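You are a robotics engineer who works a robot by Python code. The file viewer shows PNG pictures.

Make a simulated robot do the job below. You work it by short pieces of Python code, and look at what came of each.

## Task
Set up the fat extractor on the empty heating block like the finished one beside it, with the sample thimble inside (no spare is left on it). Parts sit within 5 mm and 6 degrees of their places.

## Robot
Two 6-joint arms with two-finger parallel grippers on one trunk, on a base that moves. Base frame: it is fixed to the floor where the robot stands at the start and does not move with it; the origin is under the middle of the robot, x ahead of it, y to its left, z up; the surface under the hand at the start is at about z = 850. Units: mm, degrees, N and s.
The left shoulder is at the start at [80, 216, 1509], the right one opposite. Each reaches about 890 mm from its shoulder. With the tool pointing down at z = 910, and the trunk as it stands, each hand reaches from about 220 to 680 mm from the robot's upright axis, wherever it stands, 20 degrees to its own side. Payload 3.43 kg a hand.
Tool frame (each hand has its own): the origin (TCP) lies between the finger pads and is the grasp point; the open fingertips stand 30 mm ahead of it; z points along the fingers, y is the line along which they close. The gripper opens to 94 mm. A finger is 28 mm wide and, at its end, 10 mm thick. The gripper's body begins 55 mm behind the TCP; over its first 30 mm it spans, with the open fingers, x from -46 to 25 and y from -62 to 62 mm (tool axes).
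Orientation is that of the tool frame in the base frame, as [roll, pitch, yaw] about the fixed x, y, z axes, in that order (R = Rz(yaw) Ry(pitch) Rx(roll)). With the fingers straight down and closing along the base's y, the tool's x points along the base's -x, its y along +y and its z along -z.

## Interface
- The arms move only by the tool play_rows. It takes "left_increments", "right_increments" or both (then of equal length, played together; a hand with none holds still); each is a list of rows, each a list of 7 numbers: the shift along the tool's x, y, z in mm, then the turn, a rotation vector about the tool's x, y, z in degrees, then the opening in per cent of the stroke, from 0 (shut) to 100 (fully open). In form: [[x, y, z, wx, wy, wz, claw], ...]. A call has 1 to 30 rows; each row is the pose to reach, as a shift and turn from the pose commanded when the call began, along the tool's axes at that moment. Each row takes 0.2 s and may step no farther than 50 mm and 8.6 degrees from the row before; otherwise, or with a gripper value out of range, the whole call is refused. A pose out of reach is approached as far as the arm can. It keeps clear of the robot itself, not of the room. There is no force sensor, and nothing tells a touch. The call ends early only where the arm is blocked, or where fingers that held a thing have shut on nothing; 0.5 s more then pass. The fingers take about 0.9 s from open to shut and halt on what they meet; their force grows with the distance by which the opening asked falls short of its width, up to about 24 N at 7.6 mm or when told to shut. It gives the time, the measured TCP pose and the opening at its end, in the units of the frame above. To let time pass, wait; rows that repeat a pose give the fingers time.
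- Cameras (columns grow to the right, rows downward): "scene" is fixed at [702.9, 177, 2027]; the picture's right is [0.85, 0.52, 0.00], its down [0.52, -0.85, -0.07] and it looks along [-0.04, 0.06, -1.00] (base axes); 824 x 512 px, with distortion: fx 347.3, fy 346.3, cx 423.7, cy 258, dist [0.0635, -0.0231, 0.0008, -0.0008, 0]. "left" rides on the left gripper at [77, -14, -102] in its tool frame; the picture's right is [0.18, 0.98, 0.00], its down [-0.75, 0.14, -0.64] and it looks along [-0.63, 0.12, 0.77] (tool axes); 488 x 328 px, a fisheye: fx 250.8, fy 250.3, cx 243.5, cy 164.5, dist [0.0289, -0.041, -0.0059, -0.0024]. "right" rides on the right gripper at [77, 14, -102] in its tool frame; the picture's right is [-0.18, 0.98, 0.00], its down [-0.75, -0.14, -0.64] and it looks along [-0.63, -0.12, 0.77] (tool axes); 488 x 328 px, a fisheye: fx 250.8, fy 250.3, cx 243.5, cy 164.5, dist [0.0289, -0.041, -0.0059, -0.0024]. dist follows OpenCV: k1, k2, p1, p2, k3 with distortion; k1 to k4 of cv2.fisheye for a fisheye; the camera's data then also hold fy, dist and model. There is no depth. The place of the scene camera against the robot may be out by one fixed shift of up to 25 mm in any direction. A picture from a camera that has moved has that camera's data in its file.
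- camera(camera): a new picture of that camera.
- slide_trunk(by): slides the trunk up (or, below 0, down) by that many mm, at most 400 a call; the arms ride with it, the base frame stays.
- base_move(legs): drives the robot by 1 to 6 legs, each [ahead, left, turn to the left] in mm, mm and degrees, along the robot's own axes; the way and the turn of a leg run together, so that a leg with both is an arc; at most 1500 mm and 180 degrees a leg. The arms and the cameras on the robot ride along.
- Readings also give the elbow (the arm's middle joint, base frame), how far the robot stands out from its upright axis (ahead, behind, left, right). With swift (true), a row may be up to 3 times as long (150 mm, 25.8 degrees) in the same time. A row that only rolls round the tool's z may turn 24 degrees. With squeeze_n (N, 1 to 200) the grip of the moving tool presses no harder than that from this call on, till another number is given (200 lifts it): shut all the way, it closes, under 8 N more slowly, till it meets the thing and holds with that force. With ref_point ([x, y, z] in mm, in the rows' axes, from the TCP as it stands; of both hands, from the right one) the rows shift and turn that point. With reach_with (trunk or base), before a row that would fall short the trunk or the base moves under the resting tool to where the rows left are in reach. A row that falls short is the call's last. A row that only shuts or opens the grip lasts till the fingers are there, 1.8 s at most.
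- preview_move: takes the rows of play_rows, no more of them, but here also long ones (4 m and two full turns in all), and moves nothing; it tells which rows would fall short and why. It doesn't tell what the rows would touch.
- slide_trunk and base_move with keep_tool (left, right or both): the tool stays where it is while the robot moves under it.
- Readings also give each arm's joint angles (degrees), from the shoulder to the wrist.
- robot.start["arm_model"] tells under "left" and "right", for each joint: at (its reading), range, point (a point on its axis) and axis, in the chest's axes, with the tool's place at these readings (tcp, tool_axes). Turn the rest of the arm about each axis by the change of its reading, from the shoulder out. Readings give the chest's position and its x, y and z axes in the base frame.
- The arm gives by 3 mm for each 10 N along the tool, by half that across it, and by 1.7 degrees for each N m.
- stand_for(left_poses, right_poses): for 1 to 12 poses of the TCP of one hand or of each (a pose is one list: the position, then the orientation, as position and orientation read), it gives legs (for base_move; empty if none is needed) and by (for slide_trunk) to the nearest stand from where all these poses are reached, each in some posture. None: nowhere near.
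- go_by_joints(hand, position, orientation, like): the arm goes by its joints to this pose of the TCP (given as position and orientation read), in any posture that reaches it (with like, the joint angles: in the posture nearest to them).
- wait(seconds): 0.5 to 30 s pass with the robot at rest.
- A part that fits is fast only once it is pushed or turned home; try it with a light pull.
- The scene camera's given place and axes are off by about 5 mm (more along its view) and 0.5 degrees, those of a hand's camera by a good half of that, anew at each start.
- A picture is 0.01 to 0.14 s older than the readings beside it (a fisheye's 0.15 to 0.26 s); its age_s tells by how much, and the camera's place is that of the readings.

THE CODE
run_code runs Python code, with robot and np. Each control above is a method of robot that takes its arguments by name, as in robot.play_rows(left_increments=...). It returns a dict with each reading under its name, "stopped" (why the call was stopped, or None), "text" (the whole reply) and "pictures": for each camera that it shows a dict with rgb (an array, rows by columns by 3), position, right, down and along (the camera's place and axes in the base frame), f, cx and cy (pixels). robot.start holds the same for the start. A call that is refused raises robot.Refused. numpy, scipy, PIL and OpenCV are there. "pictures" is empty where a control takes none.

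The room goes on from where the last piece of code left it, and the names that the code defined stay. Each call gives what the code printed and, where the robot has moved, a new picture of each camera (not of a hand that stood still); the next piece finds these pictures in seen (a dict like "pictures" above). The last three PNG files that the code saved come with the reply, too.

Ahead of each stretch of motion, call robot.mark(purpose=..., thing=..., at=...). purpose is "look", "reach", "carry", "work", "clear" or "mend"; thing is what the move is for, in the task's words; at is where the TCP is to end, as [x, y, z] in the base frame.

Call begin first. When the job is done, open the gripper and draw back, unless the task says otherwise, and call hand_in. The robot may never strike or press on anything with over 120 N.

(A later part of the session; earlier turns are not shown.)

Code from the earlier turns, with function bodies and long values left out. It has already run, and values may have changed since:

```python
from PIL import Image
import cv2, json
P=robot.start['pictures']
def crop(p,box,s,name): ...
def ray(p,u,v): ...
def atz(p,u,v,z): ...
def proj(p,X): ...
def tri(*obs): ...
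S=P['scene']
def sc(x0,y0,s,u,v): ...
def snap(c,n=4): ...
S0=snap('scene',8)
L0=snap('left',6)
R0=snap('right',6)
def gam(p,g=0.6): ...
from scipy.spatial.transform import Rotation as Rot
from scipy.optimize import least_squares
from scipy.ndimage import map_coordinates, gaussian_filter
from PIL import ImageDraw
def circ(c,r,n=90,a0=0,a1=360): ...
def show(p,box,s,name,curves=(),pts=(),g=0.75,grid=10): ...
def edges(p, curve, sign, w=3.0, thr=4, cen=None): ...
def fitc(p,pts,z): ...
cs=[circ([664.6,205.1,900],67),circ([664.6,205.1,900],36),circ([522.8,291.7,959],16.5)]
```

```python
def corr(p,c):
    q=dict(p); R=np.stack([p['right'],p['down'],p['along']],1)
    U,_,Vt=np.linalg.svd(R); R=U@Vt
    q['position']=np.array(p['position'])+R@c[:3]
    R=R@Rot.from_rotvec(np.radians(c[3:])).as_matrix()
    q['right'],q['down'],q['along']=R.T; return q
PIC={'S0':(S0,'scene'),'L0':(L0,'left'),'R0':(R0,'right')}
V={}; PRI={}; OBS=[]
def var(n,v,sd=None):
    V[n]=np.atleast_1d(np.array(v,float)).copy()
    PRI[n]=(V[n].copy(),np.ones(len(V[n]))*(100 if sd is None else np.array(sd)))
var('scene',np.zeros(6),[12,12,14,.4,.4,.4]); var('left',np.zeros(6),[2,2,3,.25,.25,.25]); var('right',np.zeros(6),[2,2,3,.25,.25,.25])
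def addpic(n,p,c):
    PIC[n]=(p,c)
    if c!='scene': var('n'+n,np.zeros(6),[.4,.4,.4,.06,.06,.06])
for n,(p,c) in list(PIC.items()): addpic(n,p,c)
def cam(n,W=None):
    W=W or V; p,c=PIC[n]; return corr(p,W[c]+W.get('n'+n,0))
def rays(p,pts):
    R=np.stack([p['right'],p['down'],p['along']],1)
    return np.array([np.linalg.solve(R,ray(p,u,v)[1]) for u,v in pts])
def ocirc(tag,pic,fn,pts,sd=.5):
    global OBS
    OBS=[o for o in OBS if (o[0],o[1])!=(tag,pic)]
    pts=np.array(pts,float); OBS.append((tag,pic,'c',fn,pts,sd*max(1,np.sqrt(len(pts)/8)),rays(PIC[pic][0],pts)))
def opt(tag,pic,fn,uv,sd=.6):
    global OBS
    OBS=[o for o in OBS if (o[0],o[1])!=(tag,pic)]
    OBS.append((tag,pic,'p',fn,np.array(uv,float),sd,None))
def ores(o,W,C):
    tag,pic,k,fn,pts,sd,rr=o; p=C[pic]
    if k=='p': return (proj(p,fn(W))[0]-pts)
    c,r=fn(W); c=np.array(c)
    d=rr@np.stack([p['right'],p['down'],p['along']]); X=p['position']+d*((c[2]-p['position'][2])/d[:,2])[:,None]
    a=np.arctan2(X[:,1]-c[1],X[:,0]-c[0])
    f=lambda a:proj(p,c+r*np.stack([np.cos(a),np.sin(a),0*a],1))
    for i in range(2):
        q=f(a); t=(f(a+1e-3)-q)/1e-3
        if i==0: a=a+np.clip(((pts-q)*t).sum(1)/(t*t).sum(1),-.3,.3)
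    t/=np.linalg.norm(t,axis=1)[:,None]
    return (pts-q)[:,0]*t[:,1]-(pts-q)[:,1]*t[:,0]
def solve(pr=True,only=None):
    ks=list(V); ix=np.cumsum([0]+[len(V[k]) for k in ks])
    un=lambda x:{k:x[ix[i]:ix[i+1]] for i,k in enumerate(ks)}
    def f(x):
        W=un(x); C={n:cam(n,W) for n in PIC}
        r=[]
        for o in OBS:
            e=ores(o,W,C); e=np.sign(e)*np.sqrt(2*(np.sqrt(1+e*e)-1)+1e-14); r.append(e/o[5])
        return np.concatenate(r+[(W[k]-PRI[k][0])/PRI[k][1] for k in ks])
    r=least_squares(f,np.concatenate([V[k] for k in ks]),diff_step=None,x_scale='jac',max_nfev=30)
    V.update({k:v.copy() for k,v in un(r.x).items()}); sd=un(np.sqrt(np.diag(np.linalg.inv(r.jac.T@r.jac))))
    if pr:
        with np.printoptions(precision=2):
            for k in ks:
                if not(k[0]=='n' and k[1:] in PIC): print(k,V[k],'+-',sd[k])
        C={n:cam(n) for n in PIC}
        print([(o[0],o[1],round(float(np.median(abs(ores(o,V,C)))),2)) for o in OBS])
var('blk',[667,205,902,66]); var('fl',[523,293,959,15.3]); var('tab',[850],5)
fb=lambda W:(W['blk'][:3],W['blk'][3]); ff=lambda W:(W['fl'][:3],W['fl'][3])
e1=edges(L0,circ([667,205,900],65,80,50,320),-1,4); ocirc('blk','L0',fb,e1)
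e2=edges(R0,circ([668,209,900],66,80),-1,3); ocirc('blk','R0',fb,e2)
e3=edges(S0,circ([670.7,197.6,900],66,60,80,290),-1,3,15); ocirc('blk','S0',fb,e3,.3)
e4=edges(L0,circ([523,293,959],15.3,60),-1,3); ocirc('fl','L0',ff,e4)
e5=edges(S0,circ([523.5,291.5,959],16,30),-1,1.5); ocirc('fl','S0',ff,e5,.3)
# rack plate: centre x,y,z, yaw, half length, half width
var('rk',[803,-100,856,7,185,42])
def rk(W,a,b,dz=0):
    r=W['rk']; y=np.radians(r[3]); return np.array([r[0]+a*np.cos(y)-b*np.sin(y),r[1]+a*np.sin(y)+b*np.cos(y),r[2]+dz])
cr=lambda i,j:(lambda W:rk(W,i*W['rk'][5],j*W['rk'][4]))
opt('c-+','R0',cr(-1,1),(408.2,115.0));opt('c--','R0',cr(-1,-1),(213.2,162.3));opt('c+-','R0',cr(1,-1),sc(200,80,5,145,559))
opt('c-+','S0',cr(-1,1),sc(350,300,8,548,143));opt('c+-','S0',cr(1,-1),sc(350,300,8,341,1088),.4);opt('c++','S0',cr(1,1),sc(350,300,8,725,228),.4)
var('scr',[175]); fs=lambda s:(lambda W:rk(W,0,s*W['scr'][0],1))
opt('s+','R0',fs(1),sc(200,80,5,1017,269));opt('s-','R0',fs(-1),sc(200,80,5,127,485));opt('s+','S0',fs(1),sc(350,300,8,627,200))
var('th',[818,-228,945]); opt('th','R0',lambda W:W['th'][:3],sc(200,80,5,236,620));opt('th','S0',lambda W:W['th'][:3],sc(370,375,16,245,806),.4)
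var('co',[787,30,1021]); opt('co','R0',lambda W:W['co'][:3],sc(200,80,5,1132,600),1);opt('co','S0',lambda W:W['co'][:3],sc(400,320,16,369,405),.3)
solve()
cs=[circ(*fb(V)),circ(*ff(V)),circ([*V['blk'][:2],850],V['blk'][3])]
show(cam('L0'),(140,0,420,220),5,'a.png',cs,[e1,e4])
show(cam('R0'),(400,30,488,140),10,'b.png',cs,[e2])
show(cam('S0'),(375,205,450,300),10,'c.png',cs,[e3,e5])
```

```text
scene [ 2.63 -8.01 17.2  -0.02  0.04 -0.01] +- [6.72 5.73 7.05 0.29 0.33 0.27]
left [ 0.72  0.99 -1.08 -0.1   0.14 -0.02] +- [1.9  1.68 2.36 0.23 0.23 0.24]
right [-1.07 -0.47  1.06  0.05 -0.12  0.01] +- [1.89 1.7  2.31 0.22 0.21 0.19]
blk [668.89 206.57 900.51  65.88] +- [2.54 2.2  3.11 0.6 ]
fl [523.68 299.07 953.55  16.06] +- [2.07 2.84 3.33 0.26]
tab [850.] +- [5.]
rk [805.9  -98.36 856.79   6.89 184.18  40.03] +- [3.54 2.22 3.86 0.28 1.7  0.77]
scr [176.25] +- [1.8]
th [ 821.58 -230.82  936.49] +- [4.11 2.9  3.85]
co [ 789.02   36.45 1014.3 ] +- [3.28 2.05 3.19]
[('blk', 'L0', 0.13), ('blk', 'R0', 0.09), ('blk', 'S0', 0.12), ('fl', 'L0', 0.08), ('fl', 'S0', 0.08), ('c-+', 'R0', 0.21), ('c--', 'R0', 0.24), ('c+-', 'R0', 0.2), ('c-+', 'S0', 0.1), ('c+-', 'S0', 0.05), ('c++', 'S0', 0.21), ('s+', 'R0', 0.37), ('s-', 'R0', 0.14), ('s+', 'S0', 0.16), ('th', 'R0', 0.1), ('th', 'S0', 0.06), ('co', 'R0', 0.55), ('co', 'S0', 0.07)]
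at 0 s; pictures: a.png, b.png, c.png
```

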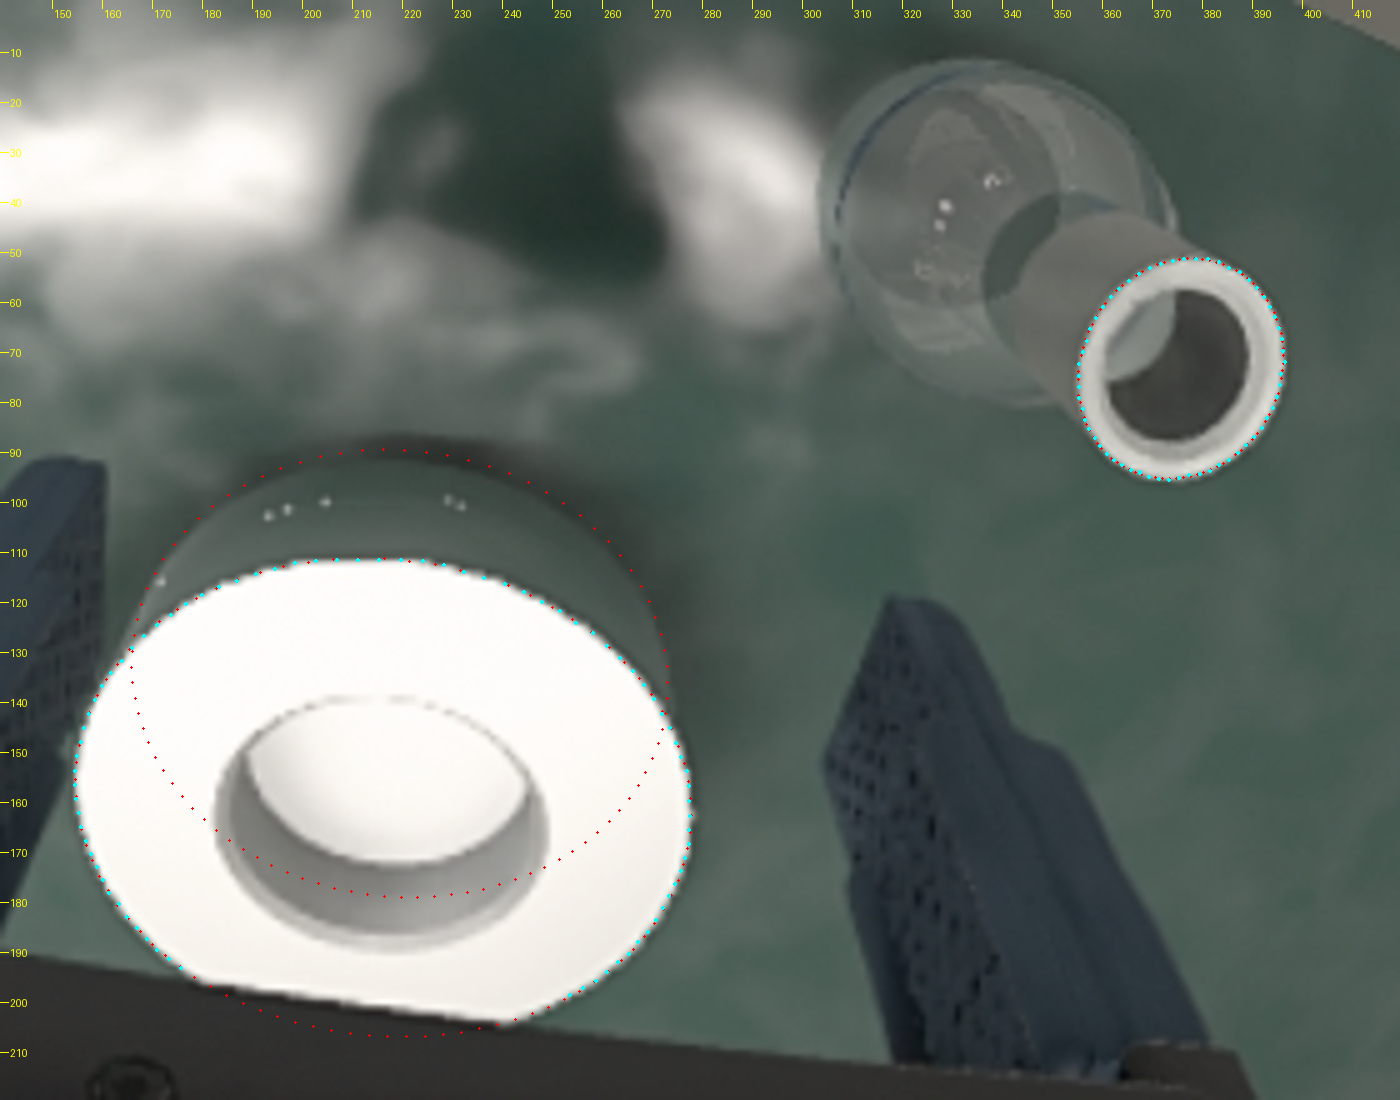

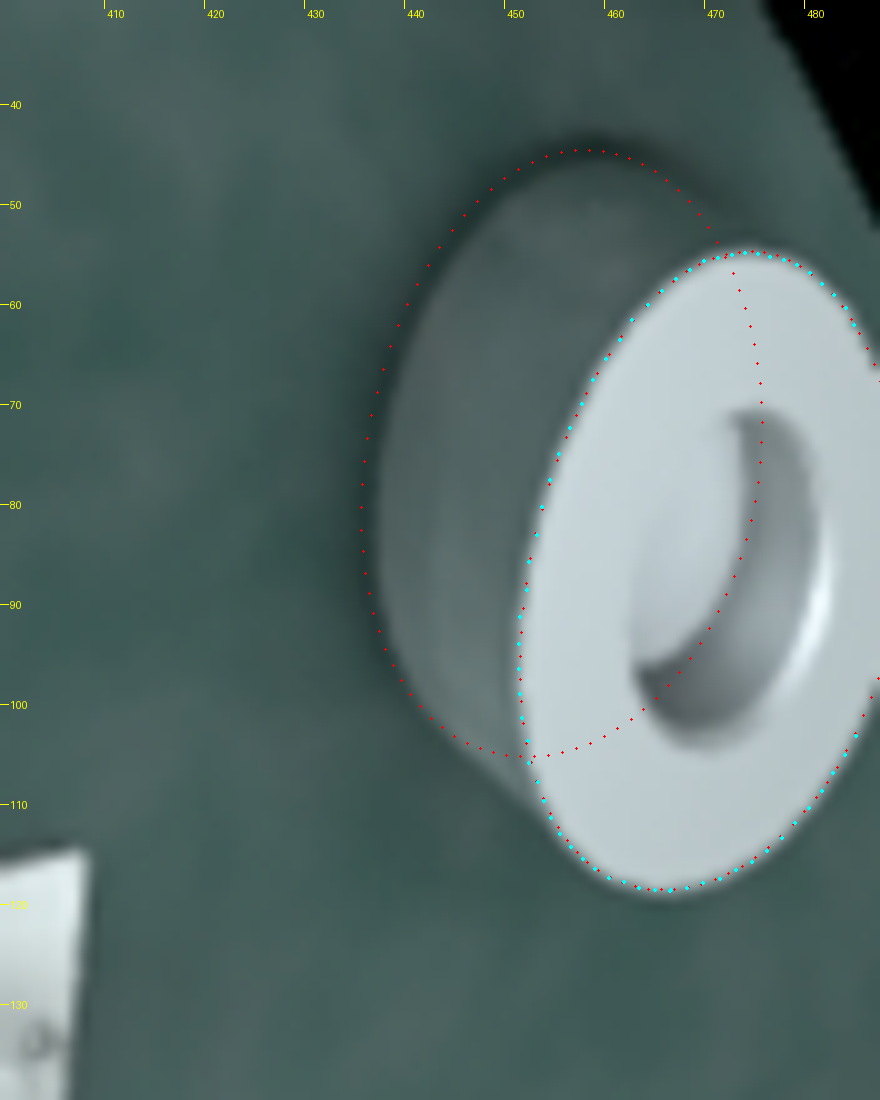

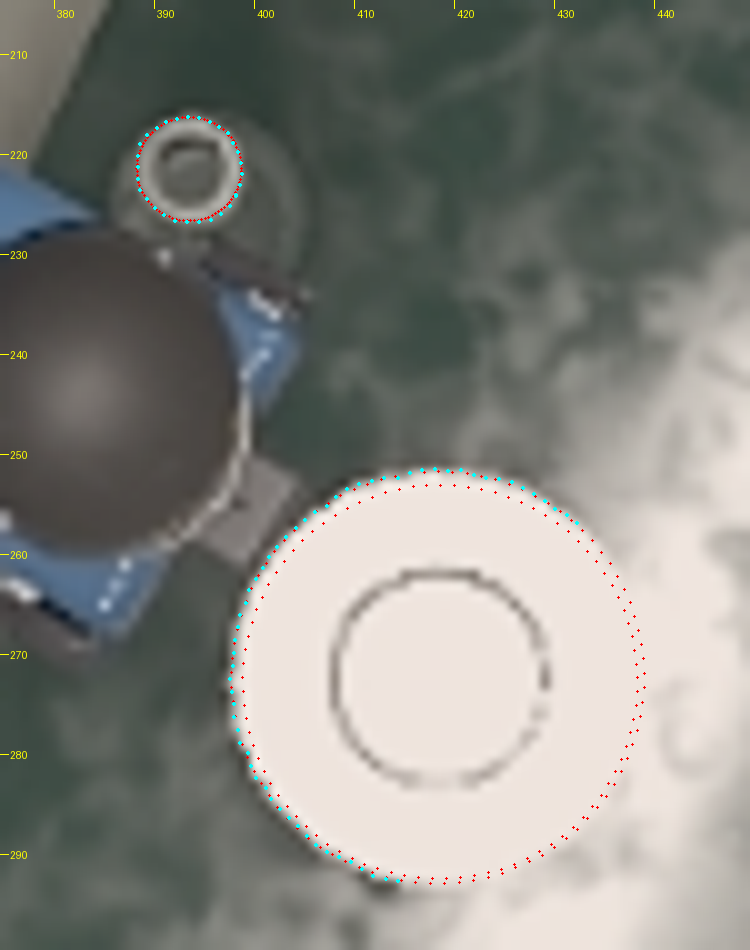

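```python
L=cam('L0')
def fit_on_axis(p,pts,xy,z0,r0):
    def f(a):
        X=np.array([atz(p,u,v,a[0]) for u,v in pts]); return np.linalg.norm(X[:,:2]-xy,axis=1)-a[1]
    r=least_squares(f,[z0,r0]); return r.x,r.fun
A=lambda l:[sc(140,0,5,*q) for q in l]
print('floor',fit_on_axis(L,A([(250,770),(300,837),(395,865),(480,845),(528,795)]),V['blk'][:2],870,33))
print('mouth',fit_on_axis(L,A([(214,820),(380,697),(549,825),(390,953)]),V['blk'][:2],900,35))
print('chamfer',fit_on_axis(L,A([(229,820),(280,902),(390,935),(490,900),(535,825)]),V['blk'][:2],900,35))
print('neck low',fit_on_axis(L,A([(1015,310),(1050,240),(1110,214),(1160,227)]),V['fl'][:2],920,16))
print('neck low2',fit_on_axis(L,A([(984,270),(1015,215),(1080,192),(995,320)]),V['fl'][:2],910,16))
print('neck in',fit_on_axis(L,A([(1105,370),(1185,290),(1249,355),(1168,440)]),V['fl'][:2],950,11))
pts=A([(818,200),(860,105),(970,59),(1100,110),(1172,210),(880,355),(1010,405)])
def f(a):
    c=np.array([a[2],a[3],a[0]]); out=[]
    for q in pts:
        o,d=ray(L,*q); out.append(np.linalg.norm(np.cross(c-o,d))-a[1])
    return out+[a[2]-V['fl'][0],a[3]-V['fl'][1]]
r=least_squares(f,[880,30,523,299]);print('bulb',r.x,r.fun)
AM=robot.start['arm_model']
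ST=robot.start
def fk(h,q,chest=None):
    m=AM[h]; R=np.eye(3); t=np.zeros(3); pts=[]
    for i in range(7):
        p=np.array(m['point'][i]); pts.append(R@p+t)
        if i==2: continue
        a=np.array(m['axis'][i]);a=a/np.linalg.norm(a); Q=Rot.from_rotvec(a*np.radians(q[i]-m['at'][i])).as_matrix()
        t=t+R@(p-Q@p); R=R@Q
    c=np.array(ST['chest position'] if chest is None else chest)
    return R@np.array(m['tcp'])+t+c,R@np.array(m['tool_axes']).T,np.array(pts)+c
def ik(h,pos,R,q0=None,chest=None):
    m=AM[h]; id=[0,1,3,4,5,6]; rg=np.array(m['range'])[id]
    q0=np.array(ST[h+'_joint angles'] if q0 is None else q0,float)
    def f(x):
        q=np.zeros(7);q[id]=x; p,Q,_=fk(h,q,chest); return np.r_[p-pos,Rot.from_matrix(Q@R.T).as_rotvec()*200]
    r=least_squares(f,np.clip(q0[id],rg[:,0]+.1,rg[:,1]-.1),bounds=(rg[:,0],rg[:,1])); q=np.zeros(7);q[id]=r.x
    return q,np.linalg.norm(r.fun)
def ori(a,yaw):  # a: lean of fingers from straight down toward heading yaw
    return Rot.from_euler('z',yaw,degrees=True).as_matrix()@Rot.from_euler('y',-a,degrees=True).as_matrix()@np.diag([-1.,1,-1])
print(ori(45,0))
for dz in [0,-100,-180]:
  ch=[0,0,1509+dz]; print('dz',dz)
  for n,h,p,a,y in [('fl','left',[524,299,950],0,0),('blk','left',[669,207,970],0,0),('blk hi','left',[669,207,1020],0,0),('ext','right',[811,-142,1010],40,7),('extP','right',[669,207,1090],40,36),('extPhi','right',[669,207,1140],40,36),('th','right',[822,-231,935],40,7),('co','right',[789,36,980],45,10),('coP','right',[669,207,1240],45,36),('dr','right',[800,-54,920],45,7),('drP','right',[669,207,1300],45,36),('extP110','right',[669,207,1100],40,80),('ext-25','right',[811,-142,1010],40,-25)]:
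    print(n,*ik(h,np.array(p),ori(a,y),chest=ch))
```

```text
floor (array([872.8,  33.6]), array([-0.3,  0.2, -0.2,  0.1,  0.2]))
mouth (array([900.8,  35.7]), array([-0.2, -0.1,  0.3, -0. ]))
chamfer (array([897.6,  32.8]), array([ 0.1,  0.6,  0.1, -1.1,  0.2]))
neck low (array([928.4,  15.8]), array([ 0.1, -0.1, -0. , -0. ]))
neck low2 (array([910.7,  14.7]), array([ 0.1, -0.1,  0.4, -0.4]))
neck in (array([951.6,  11.2]), array([ 0.1, -0.1,  0.2, -0.2]))
bulb [875.5  33.3 524.3 298.8] [ 0.1  0.6 -0.1 -1.4  1.  -0.2  0.1  0.6 -0.2]
[[-0.7  0.   0.7]
 [ 0.   1.   0. ]
 [-0.7  0.  -0.7]]
dz 0
fl [ 10.6  15.5   0.   78.4   0.  -94.  -10.6] 3.428784810388473e-13
blk [ -0.8  47.3   0.   28.2   0.  -75.5   0.8] 1.199680074804696e-13
blk hi [ -0.8  42.6   0.   46.4   0.  -89.    0.8] 2.3210909625706487e-13
ext [ -5.5  54.4   0.   12.5   2.1 -26.1  -3.1] 9.103844087113476
extP [-35.6  43.1   0.   49.5   0.4 -52.6  -0.5] 8.780747802834908e-13
extPhi [-35.6  43.2   0.   58.3   0.3 -61.5  -0.5] 2.5946068856973793e-13
th [  2.5  49.    0.   12.5  14.8 -19.2 -21. ] 55.11263937395599
co [-21.4  51.4   0.   12.5 -21.7 -18.8  28.5] 35.998467171199316
coP [-35.6  44.3   0.   72.3   0.3 -71.6  -0.4] 2.5390222262671043e-11
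dr [-13.7  46.9   0.   12.5 -16.1 -13.3  20.3] 57.294661318796706
drP [-35.6  48.7   0.   75.4   0.3 -79.1  -0.4] 2.621873619297283e-13
extP110 [-27.4  62.5   0.   12.5  38.6 -54.7 -69.7] 1.4172371853514063
ext-25 [-11.3  54.9   0.   12.5 -36.1 -36.   58.9] 25.30441920784007
dz -100
fl [  10.6   17.2    0.    94.1    0.  -111.3  -10.6] 2.249321829321158e-10
blk [ -0.8  42.    0.   56.6   0.  -98.5   0.8] 3.6366225554050903e-13
blk hi [  -0.8   43.1    0.    63.5    0.  -106.6    0.8] 1.4806784209446756e-13
ext [ -5.5  45.4   0.   48.8   1.2 -54.2  -1.9] 1.6188601952075732e-12
extP [-35.6  44.7   0.   64.4   0.3 -69.2  -0.4] 1.387164013419437e-13
extPhi [-35.6  47.4   0.   68.6   0.3 -76.   -0.4] 2.4317941862442026e-13
th [  2.9  56.6   0.   12.5  12.6 -29.6 -18.6] 5.26957145322762
co [-21.8  49.6   0.   32.9 -13.3 -38.9  18.8] 1.0829124822085487e-11
coP [-35.6  52.1   0.   76.4   0.3 -83.5  -0.3] 1.5984286582729407e-13
dr [-14.   54.    0.   12.5 -13.1 -22.1  17.1] 2.6429267556490252
drP [-35.6  58.1   0.   76.2   0.3 -89.4  -0.3] 1.801915920539165e-13
extP110 [-27.3  55.3   0.   45.7  31.8 -76.3 -53.5] 5.7792902891113505e-12
ext-25 [-11.9  52.4   0.   35.1 -27.4 -56.9  45.8] 1.3828876763281258e-12
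dz -180
fl [  10.6   17.7    0.   104.8   -0.  -115.   -10.6] 33.058694975132276
blk [  -0.8   44.3    0.    66.7    0.  -111.     0.8] 1.7158496751403493e-13
blk hi [  -0.8   47.2    0.    69.3    0.  -115.     0.8] 11.19695239952549
ext [ -5.5  46.7   0.   60.6   1.1 -67.4  -1.6] 2.5435170988706473e-13
extP [-35.6  49.4   0.   70.3   0.3 -79.7  -0.4] 3.4416875410491925e-13
extPhi [-35.6  53.5   0.   71.9   0.3 -85.4  -0.4] 2.137799078961514e-13
th [  2.9  47.8   0.   45.    7.9 -53.5 -12.4] 3.3554444495504725e-13
co [-21.8  47.1   0.   52.2 -10.1 -55.4  14.2] 1.1435306637167787e-12
coP [-35.6  60.3   0.   75.7   0.3 -91.1  -0.3] 2.4677912988737417e-13
dr [-14.   43.3   0.   48.7  -6.7 -47.4   9.6] 3.414036581401102e-12
drP [-35.6  67.4   0.   72.8   0.3 -95.3  -0.3] 1.3733869071927433e-12
extP110 [-27.3  58.8   0.   53.   30.8 -85.6 -47.7] 4.2576743500198866e-13
ext-25 [-11.9  51.7   0.   50.9 -24.2 -70.5  38.5] 1.4707761579792065e-11
at 0 s; pictures: none, as the robot has not moved
```

```python
from scipy.spatial.transform import Slerp
def meas(h,r=None):
    r=r or ST; return np.array(r[h+'_position'],float),Rot.from_euler('xyz',r[h+'_orientation'],degrees=True).as_matrix()
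CMD={h:meas(h) for h in('left','right')}; CLAW={'left':100.,'right':100.}
def dense(h,wps,blend):
    Pp=[CMD[h][0]]+[np.array(w[0],float) for w in wps]; R0_=CMD[h][1]
    Rv=[np.zeros(3)]
    for w in wps: Rv.append(Rv[-1] if w[1] is None else Rot.from_matrix(w[1]@R0_.T).as_rotvec())
    Q=[np.r_[p,r] for p,r in zip(Pp,Rv)]; out=[Q[0]]; cur=Q[0]; t=np.linspace(0,1,40)[1:,None]
    for i in range(1,len(Q)-1):
        b=blend[i-1] if hasattr(blend,'__len__') else blend
        l1=np.linalg.norm(Q[i][:3]-Q[i-1][:3]); l2=np.linalg.norm(Q[i+1][:3]-Q[i][:3])
        a=Q[i]+(Q[i-1]-Q[i])*min(.5,b/max(l1,1e-6)); c=Q[i]+(Q[i+1]-Q[i])*min(.5,b/max(l2,1e-6))
        out+=list(cur+(a-cur)*t); out+=list((1-t)**2*a+2*t*(1-t)*Q[i]+t*t*c); cur=c
    out+=list(cur+(Q[-1]-cur)*t); return np.array(out)
def plan(h,wps,claw=None,v=180,w=36,blend=40,n=None,cspan=(0,1)):
    D=dense(h,wps,blend); d=np.diff(D,axis=0)
    T=np.r_[0,np.cumsum(np.maximum(np.linalg.norm(d[:,:3],axis=1)/v,np.degrees(np.linalg.norm(d[:,3:],axis=1))/w)+1e-9)]
    if n is None: n=int(np.ceil(T[-1]/.2))+2
    k=np.arange(n)+.5; sp=np.minimum(1,np.minimum(k,n-k)/2.); s=np.cumsum(sp)/sp.sum()
    X=np.stack([np.interp(s*T[-1],T,D[:,j]) for j in range(6)],1)
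    p0,R0_=CMD[h]; c0=CLAW[h]; c1=c0 if claw is None else claw; rows=[];poses=[]
    for x,u in zip(X,s):
        R=Rot.from_rotvec(x[3:]).as_matrix()@R0_; poses.append((x[:3],R))
        cu=np.clip((u-cspan[0])/(cspan[1]-cspan[0]),0,1)
        rows.append([float(a) for a in np.r_[R0_.T@(x[:3]-p0),np.degrees(Rot.from_matrix(R0_.T@R).as_rotvec()),np.clip(c0+(c1-c0)*cu,0,100)]])
    return dict(h=h,rows=rows,poses=poses)
def report(hs=('left','right')):
    print('t',ST['time'],'stopped:',ST['stopped'],'chest',ST['chest position'])
    for h in hs:
        p,R=meas(h)
        with np.printoptions(precision=2): print(h,p,ST[h+'_orientation'],'w',ST[h+'_grip_width'],'err',p-CMD[h][0],np.degrees(Rot.from_matrix(R@CMD[h][1].T).as_rotvec()),'q',ST[h+'_joint angles'])
def play(*pls,**kw):
    global ST
    ST=robot.play_rows(**{p['h']+'_increments':p['rows'] for p in pls},**kw)
    for p in pls: CMD[p['h']]=p['poses'][-1]; CLAW[p['h']]=p['rows'][-1][6]
    report([p['h'] for p in pls])
    if ST['stopped']: print(ST['text'])
    return ST
def prev(*pls): print(robot.preview_move(**{p['h']+'_increments':p['rows'] for p in pls})['text'])
def grip(h,c,n=1,**kw): return play(dict(h=h,rows=[[0,0,0,0,0,0,float(c)]]*n,poses=[CMD[h]]),**kw)
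pl=plan('left',[([523.5,299,1000],ori(0,0))],claw=70,v=140)
prev(pl)
robot.mark(purpose='reach',thing='flask',at=[523.5,299,950])
play(pl)
L1=snap('left'); addpic('L1',L1,'left')
show(cam('L1'),(130,0,370,200),5,'a.png',[circ(*ff(V)),circ(*fb(V))])
```

```text
every row is in reach
t 1.6 stopped: None chest [0.2, 0.7, 1508.7]
left [521.8 299.2 999.4] [-179.9, 0.0, 179.9] w 67.1 err [-1.7  0.2 -0.6] [-0.1  0.  -0.1] q [10.9, 15.5, 0.0, 87.7, 0.1, -103.2, -10.9]
at 2 s; pictures: scene, left, a.png
```

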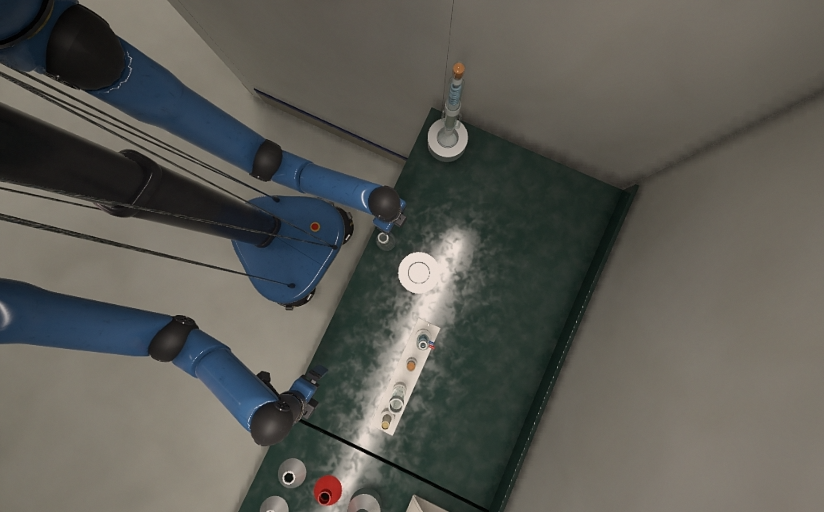

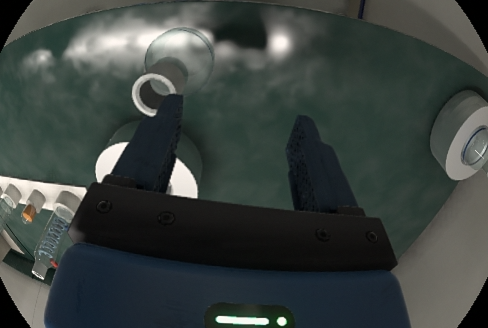

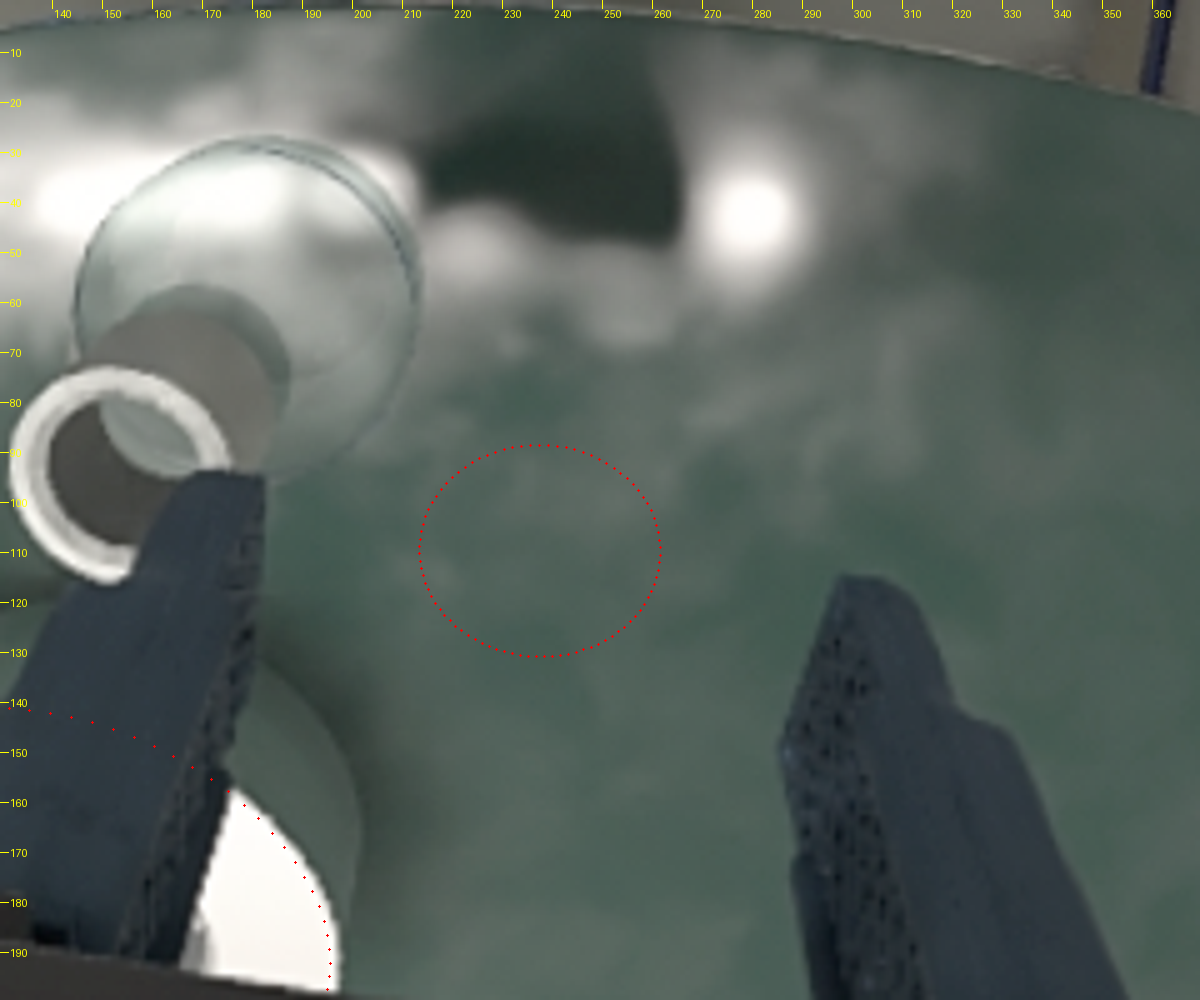

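```python
S1=snap('scene',6); addpic('S1',S1,'scene'); L1b=snap('left')
print(np.abs(L1b['rgb'].astype(float)-L1['rgb'])[20:120,130:220].mean(), L1b['position'],L1['position'])
print(tri((cam('L1'),153.5,94),(cam('S1'),383,238)))
c=atz(cam('L1'),153.5,94,953.5);print(c)
show(cam('L1'),(100,10,260,140),8,'a.png',[circ(c,16)])
show(cam('S1'),(360,200,450,300),10,'b.png',[circ(c,16)])
Image.fromarray(np.clip(np.abs(S1['rgb'].astype(int)-S0['rgb'])*4,0,255).astype(np.uint8)).save('c.png')
```

```text
0.46285185185185185 [ 445.9  287.7 1101.1] [ 445.9  287.7 1101.1]
(array([522.6, 239.4, 947.8]), [np.float64(0.4583459463419286), np.float64(0.45834594634195464)])
[519.9 241.6 953.5]
at 2 s; pictures: a.png, b.png, c.png
```

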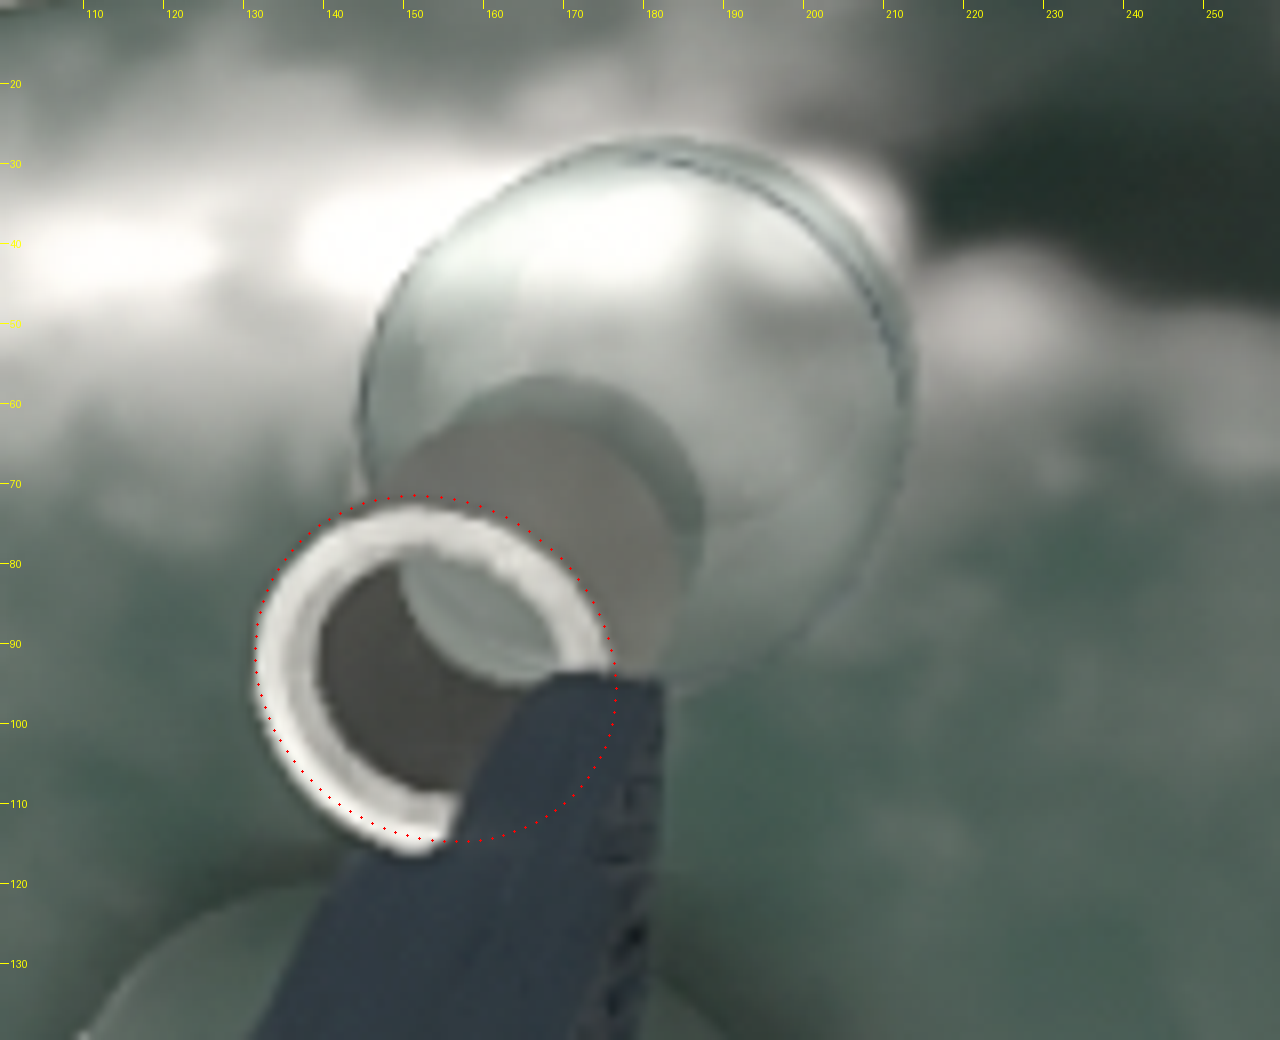

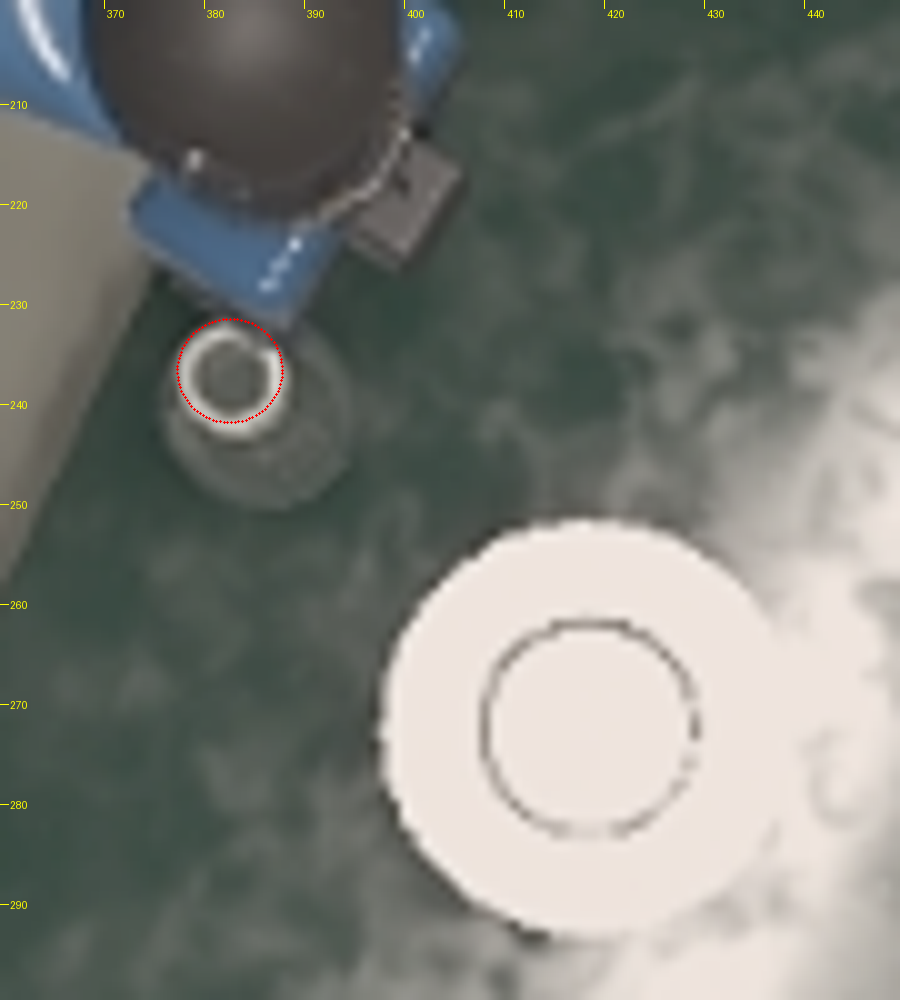

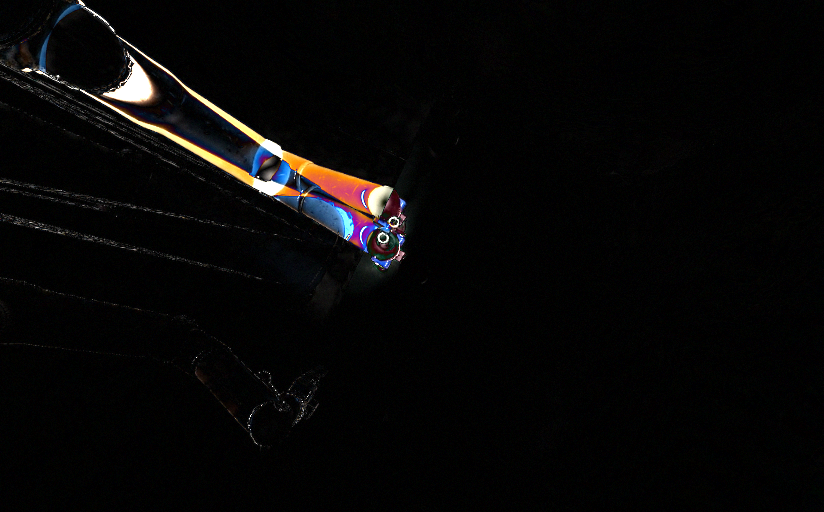

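```python
var('fl2',[522,240]); ff2=lambda W:([*W['fl2'],W['fl'][2]],W['fl'][3])
e=edges(cam('L1'),circ(atz(cam('L1'),153,95,953.5),16,60),-1,3,10); e=e[~((e[:,0]>153)&(e[:,1]>91))]; ocirc('fl2','L1',ff2,e)
e5=edges(cam('S1'),circ([522.6,239.4,947.8],16,30),-1,1.5,10); e5=e5[~((e5[:,0]>382)&(e5[:,1]<235))]; ocirc('fl2','S1',ff2,e5,.3)
e1=edges(cam('L1'),circ(*fb(V),120),-1,4,30); e1=e1[((e1[:,0]>177)&(e1[:,1]<195))|((e1[:,0]<125)&(e1[:,1]<178))]; ocirc('blk','L1',fb,e1)
var('ref',[519,631]); fr=lambda W:([*W['ref'],W['blk'][2]],W['blk'][3])
c=atz(cam('S0'),*sc(400,40,8,384,782),900)
e6=edges(cam('S0'),circ(c,66,60,150,400),-1,2,10,cen=c); ocirc('ref','S0',fr,e6,.3)
solve(False)
e7=edges(cam('L1'),circ(*fr(V),80,170,380),-1,4,8,cen=c); 
solve()
show(cam('L1'),(80,10,260,210),6,'a.png',[circ(*ff2(V)),circ(*fb(V))],[e,e1])
show(cam('L1'),(410,70,488,200),9,'b.png',[circ(*fr(V))],[e7])
show(cam('L1'),(0,165,100,290),9,'c.png',[circ(V['co'],13)])
```

```text
scene [ 4.09 -8.48 11.14 -0.02  0.08  0.04] +- [6.45 5.31 5.43 0.26 0.33 0.21]
left [ 1.43  0.95 -0.8  -0.08  0.15  0.05] +- [1.82 1.68 2.33 0.22 0.19 0.19]
right [-1.79 -0.34  1.34  0.02 -0.19  0.04] +- [1.81 1.7  2.29 0.21 0.21 0.18]
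blk [670.57 207.96 898.07  66.43] +- [2.28 1.9  2.63 0.41]
fl [524.12 301.49 951.4   16.31] +- [2.02 2.1  2.39 0.14]
tab [850.] +- [5.]
rk [808.28 -99.26 854.18   6.85 185.51  40.31] +- [3.09 2.14 3.39 0.26 1.41 0.75]
scr [177.49] +- [1.56]
th [ 823.83 -232.6   934.64] +- [3.67 2.63 3.59]
co [ 791.27   36.49 1012.82] +- [2.89 2.03 3.05]
fl2 [521.93 241.53] +- [2.   1.89]
ref [519.04 639.02] +- [2.71 3.82]
[('blk', 'L0', 0.19), ('blk', 'R0', 0.08), ('blk', 'S0', 0.14), ('fl', 'L0', 0.1), ('fl', 'S0', 0.09), ('c-+', 'R0', 0.19), ('c--', 'R0', 0.23), ('c+-', 'R0', 0.21), ('c-+', 'S0', 0.11), ('c+-', 'S0', 0.07), ('c++', 'S0', 0.21), ('s+', 'R0', 0.38), ('s-', 'R0', 0.13), ('s+', 'S0', 0.17), ('th', 'R0', 0.07), ('th', 'S0', 0.05), ('co', 'R0', 0.59), ('co', 'S0', 0.07), ('fl2', 'L1', 0.09), ('fl2', 'S1', 0.15), ('blk', 'L1', 0.15), ('ref', 'S0', 0.05)]
at 2 s; pictures: a.png, b.png, c.png
```

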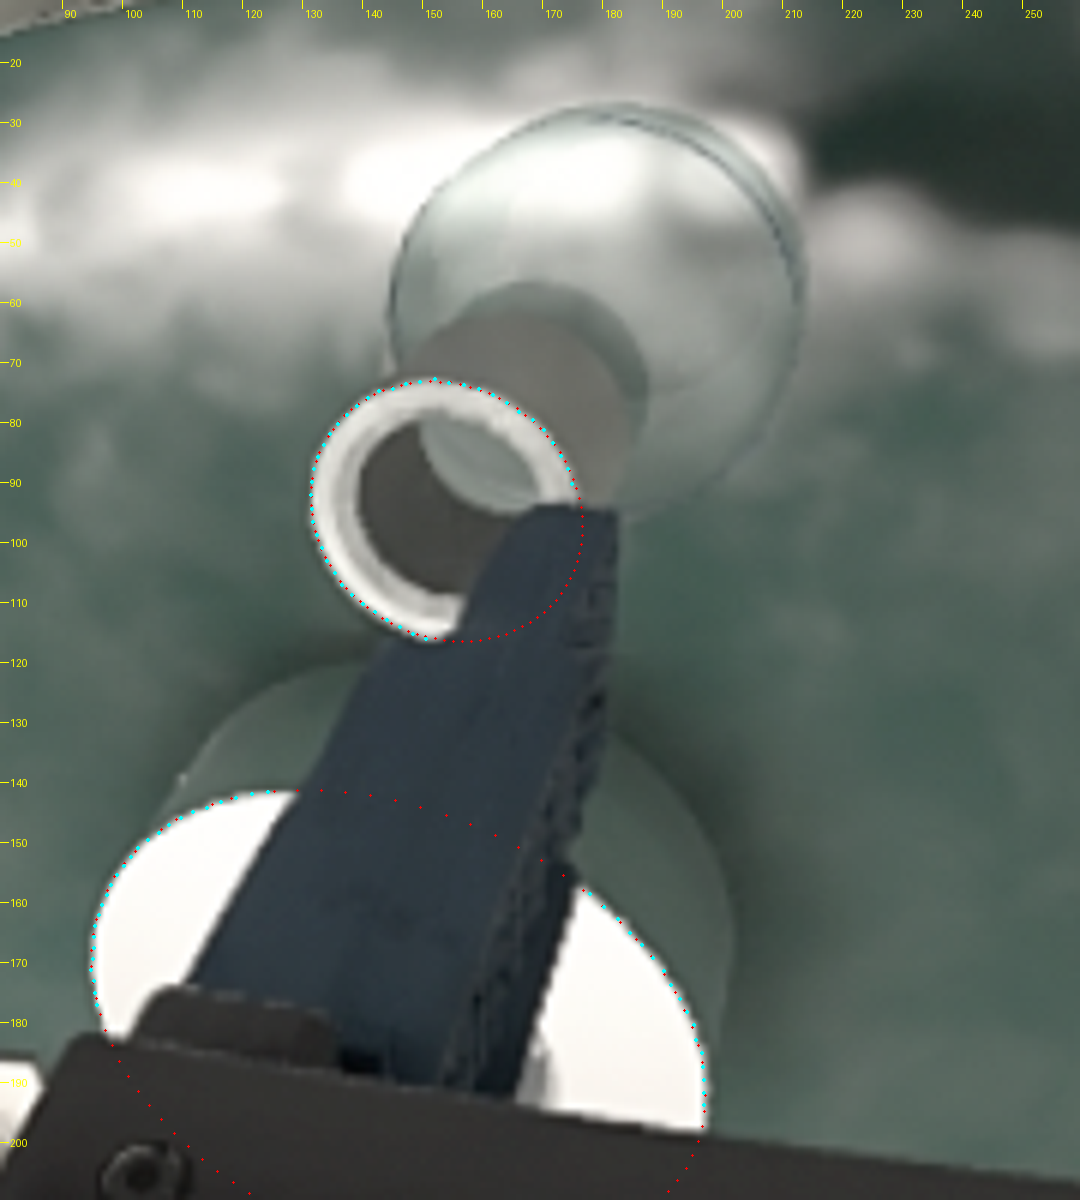

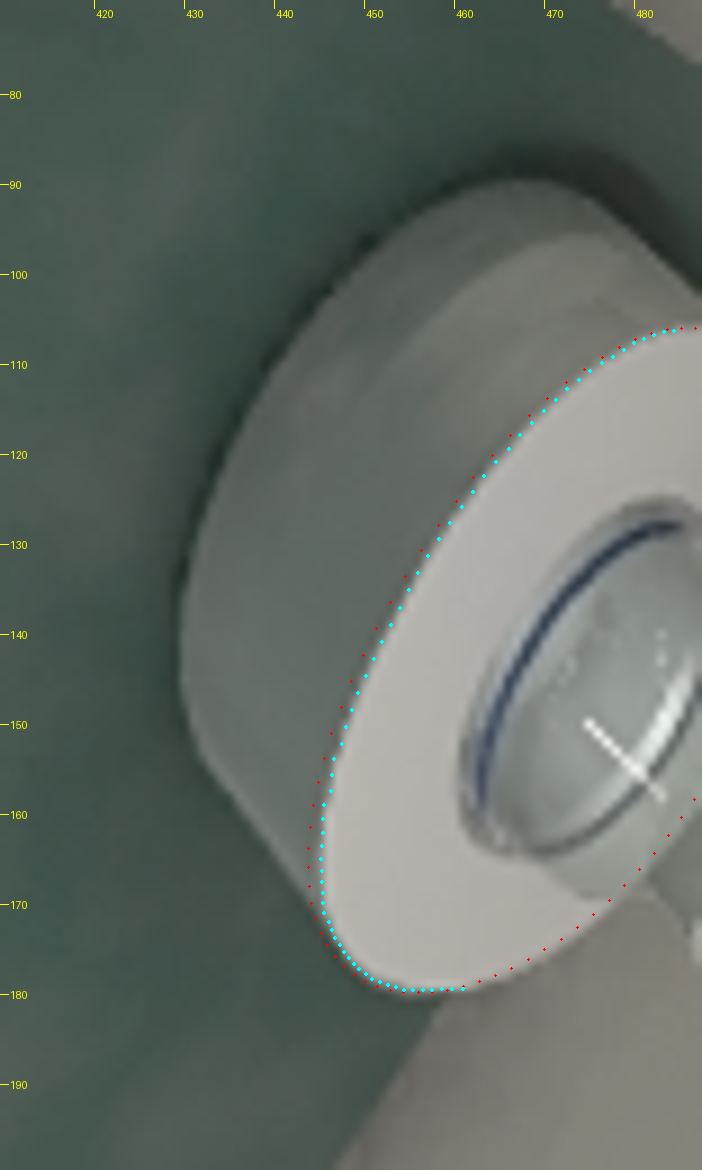

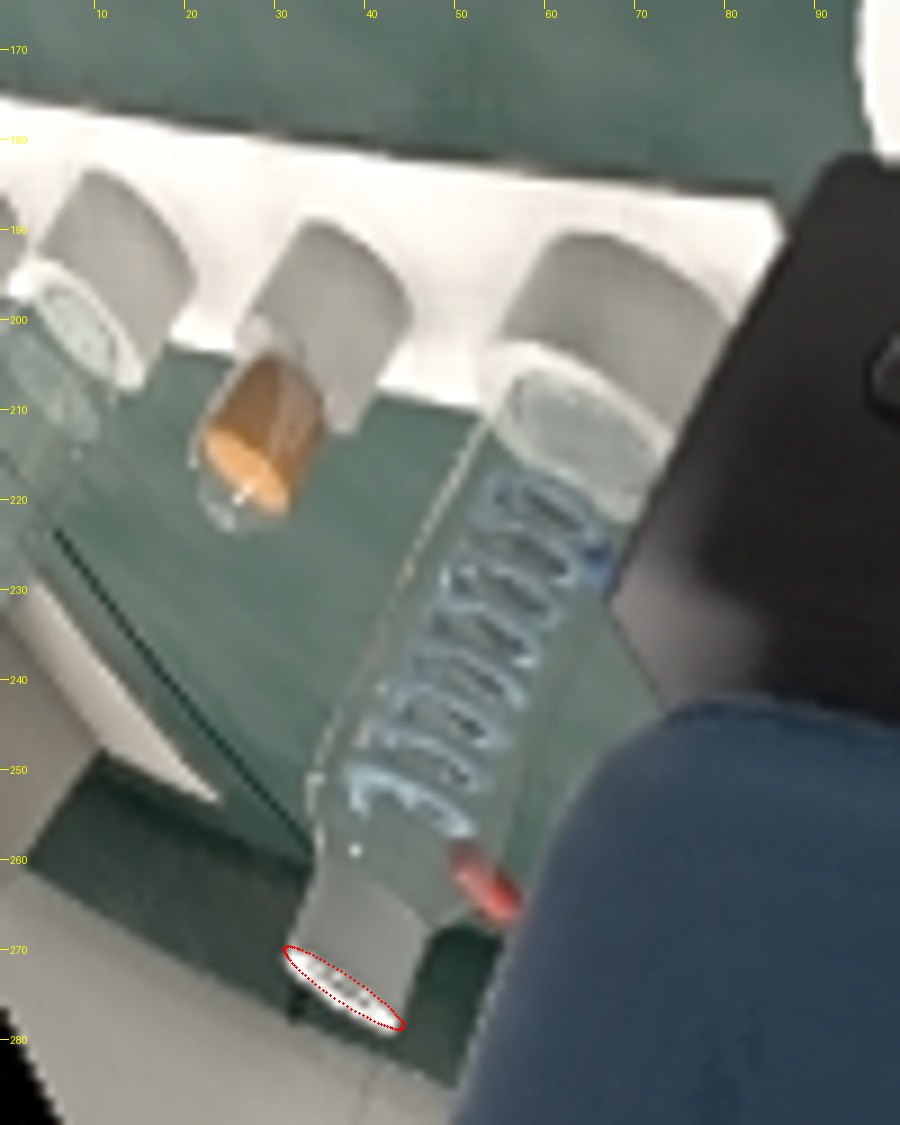

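```python
def camR(p):
    R=np.stack([p['right'],p['down'],p['along']],1);U,_,Vt=np.linalg.svd(R); return U@Vt
with np.printoptions(precision=3):
    print(np.degrees(Rot.from_matrix(camR(L1)@camR(L0).T).as_rotvec()))
    print(fk('left',ST['left_joint angles'],[0,0,1508.7])[0],fk('left',robot.start['left_joint angles'],[0,0,1508.7])[0])
print(ST['text'])
R0b=snap('right',1);print(R0b['position'],R0['position'],seen['left']['position'],[ (k,v['position']) for k,v in ST['pictures'].items()])
```

```text
[-0.153 -0.07   0.044]
[ 521.766  300.423 1001.107] [ 570.686  215.657 1000.293]
time: 1.6
left_position: [521.8, 299.2, 999.4]
left_orientation: [-179.9, 0.0, 179.9]
left_grip_width: 67.1
left_joint angles: [10.9, 15.5, 0.0, 87.7, 0.1, -103.2, -10.9]
left_elbow: [208.8, 244.9, 1171.8]
right_position: [594.7, -192.9, 1106.2]
right_orientation: [179.9, 0.0, 180.0]
right_grip_width: 94.1
right_joint angles: [-2.6, 29.4, 0.0, 85.6, 0.0, -115.0, 2.6]
right_elbow: [290.8, -203.4, 1211.4]
left joints allow a turn about the tool's z of: [160.0, -180.0]
trunk travel left (down, up): [-840.0, 0.0]
robot x, y, heading: [-0.1, 1.3, -0.2]
stands out: [639.0, 332.0, 349.0, 304.0]
chest position: [0.2, 0.7, 1508.7]
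chest axes: [[1.0, 0.0, -0.0002], [0.0, 1.0, -0.0001], [0.0002, 0.0001, 1.0]]
[ 516.6 -177.4 1208.4] [ 516.4 -177.5 1208.6] [ 445.9  287.7 1101.1] []
at 2 s; pictures: none, as the robot has not moved
```

```python
ocirc('ref','L1',fr,e7); opt('co','L1',lambda W:W['co'][:3],sc(0,165,9,344,992),.5)
solve(False); print(V['fl2'],V['fl'],V['blk'])
CMD['left']=(np.array([522.4,299.9,999.8]),CMD['left'][1])
x,y=V['fl2']
pl=plan('left',[([x,y,1000],ori(0,0)),([x,y,946],None)],v=130,blend=22)
robot.mark(purpose='reach',thing='flask',at=[x,y,946])
play(pl)
L2=snap('left'); addpic('L2',L2,'left'); print(L2['position'])
show(cam('L2'),(130,20,370,220),5,'a.png',[circ(*ff2(V)),circ(*fb(V))])
```

```text
[521.9 241.6] [524.1 301.5 951.3  16.3] [670.6 207.9 898.1  66.5]
t 3.3 stopped: None chest [0.3, 0.6, 1508.7]
left [523.5 240.5 947.6] [-179.9, -0.1, -180.0] w 67.1 err [ 1.61 -1.07  1.6 ] [-0.1  0.1  0. ] q [3.3, 14.2, 0.0, 80.1, 0.1, -94.3, -3.4]
[ 446.5  226.4 1047.9]
at 3 s; pictures: scene, left, a.png
```

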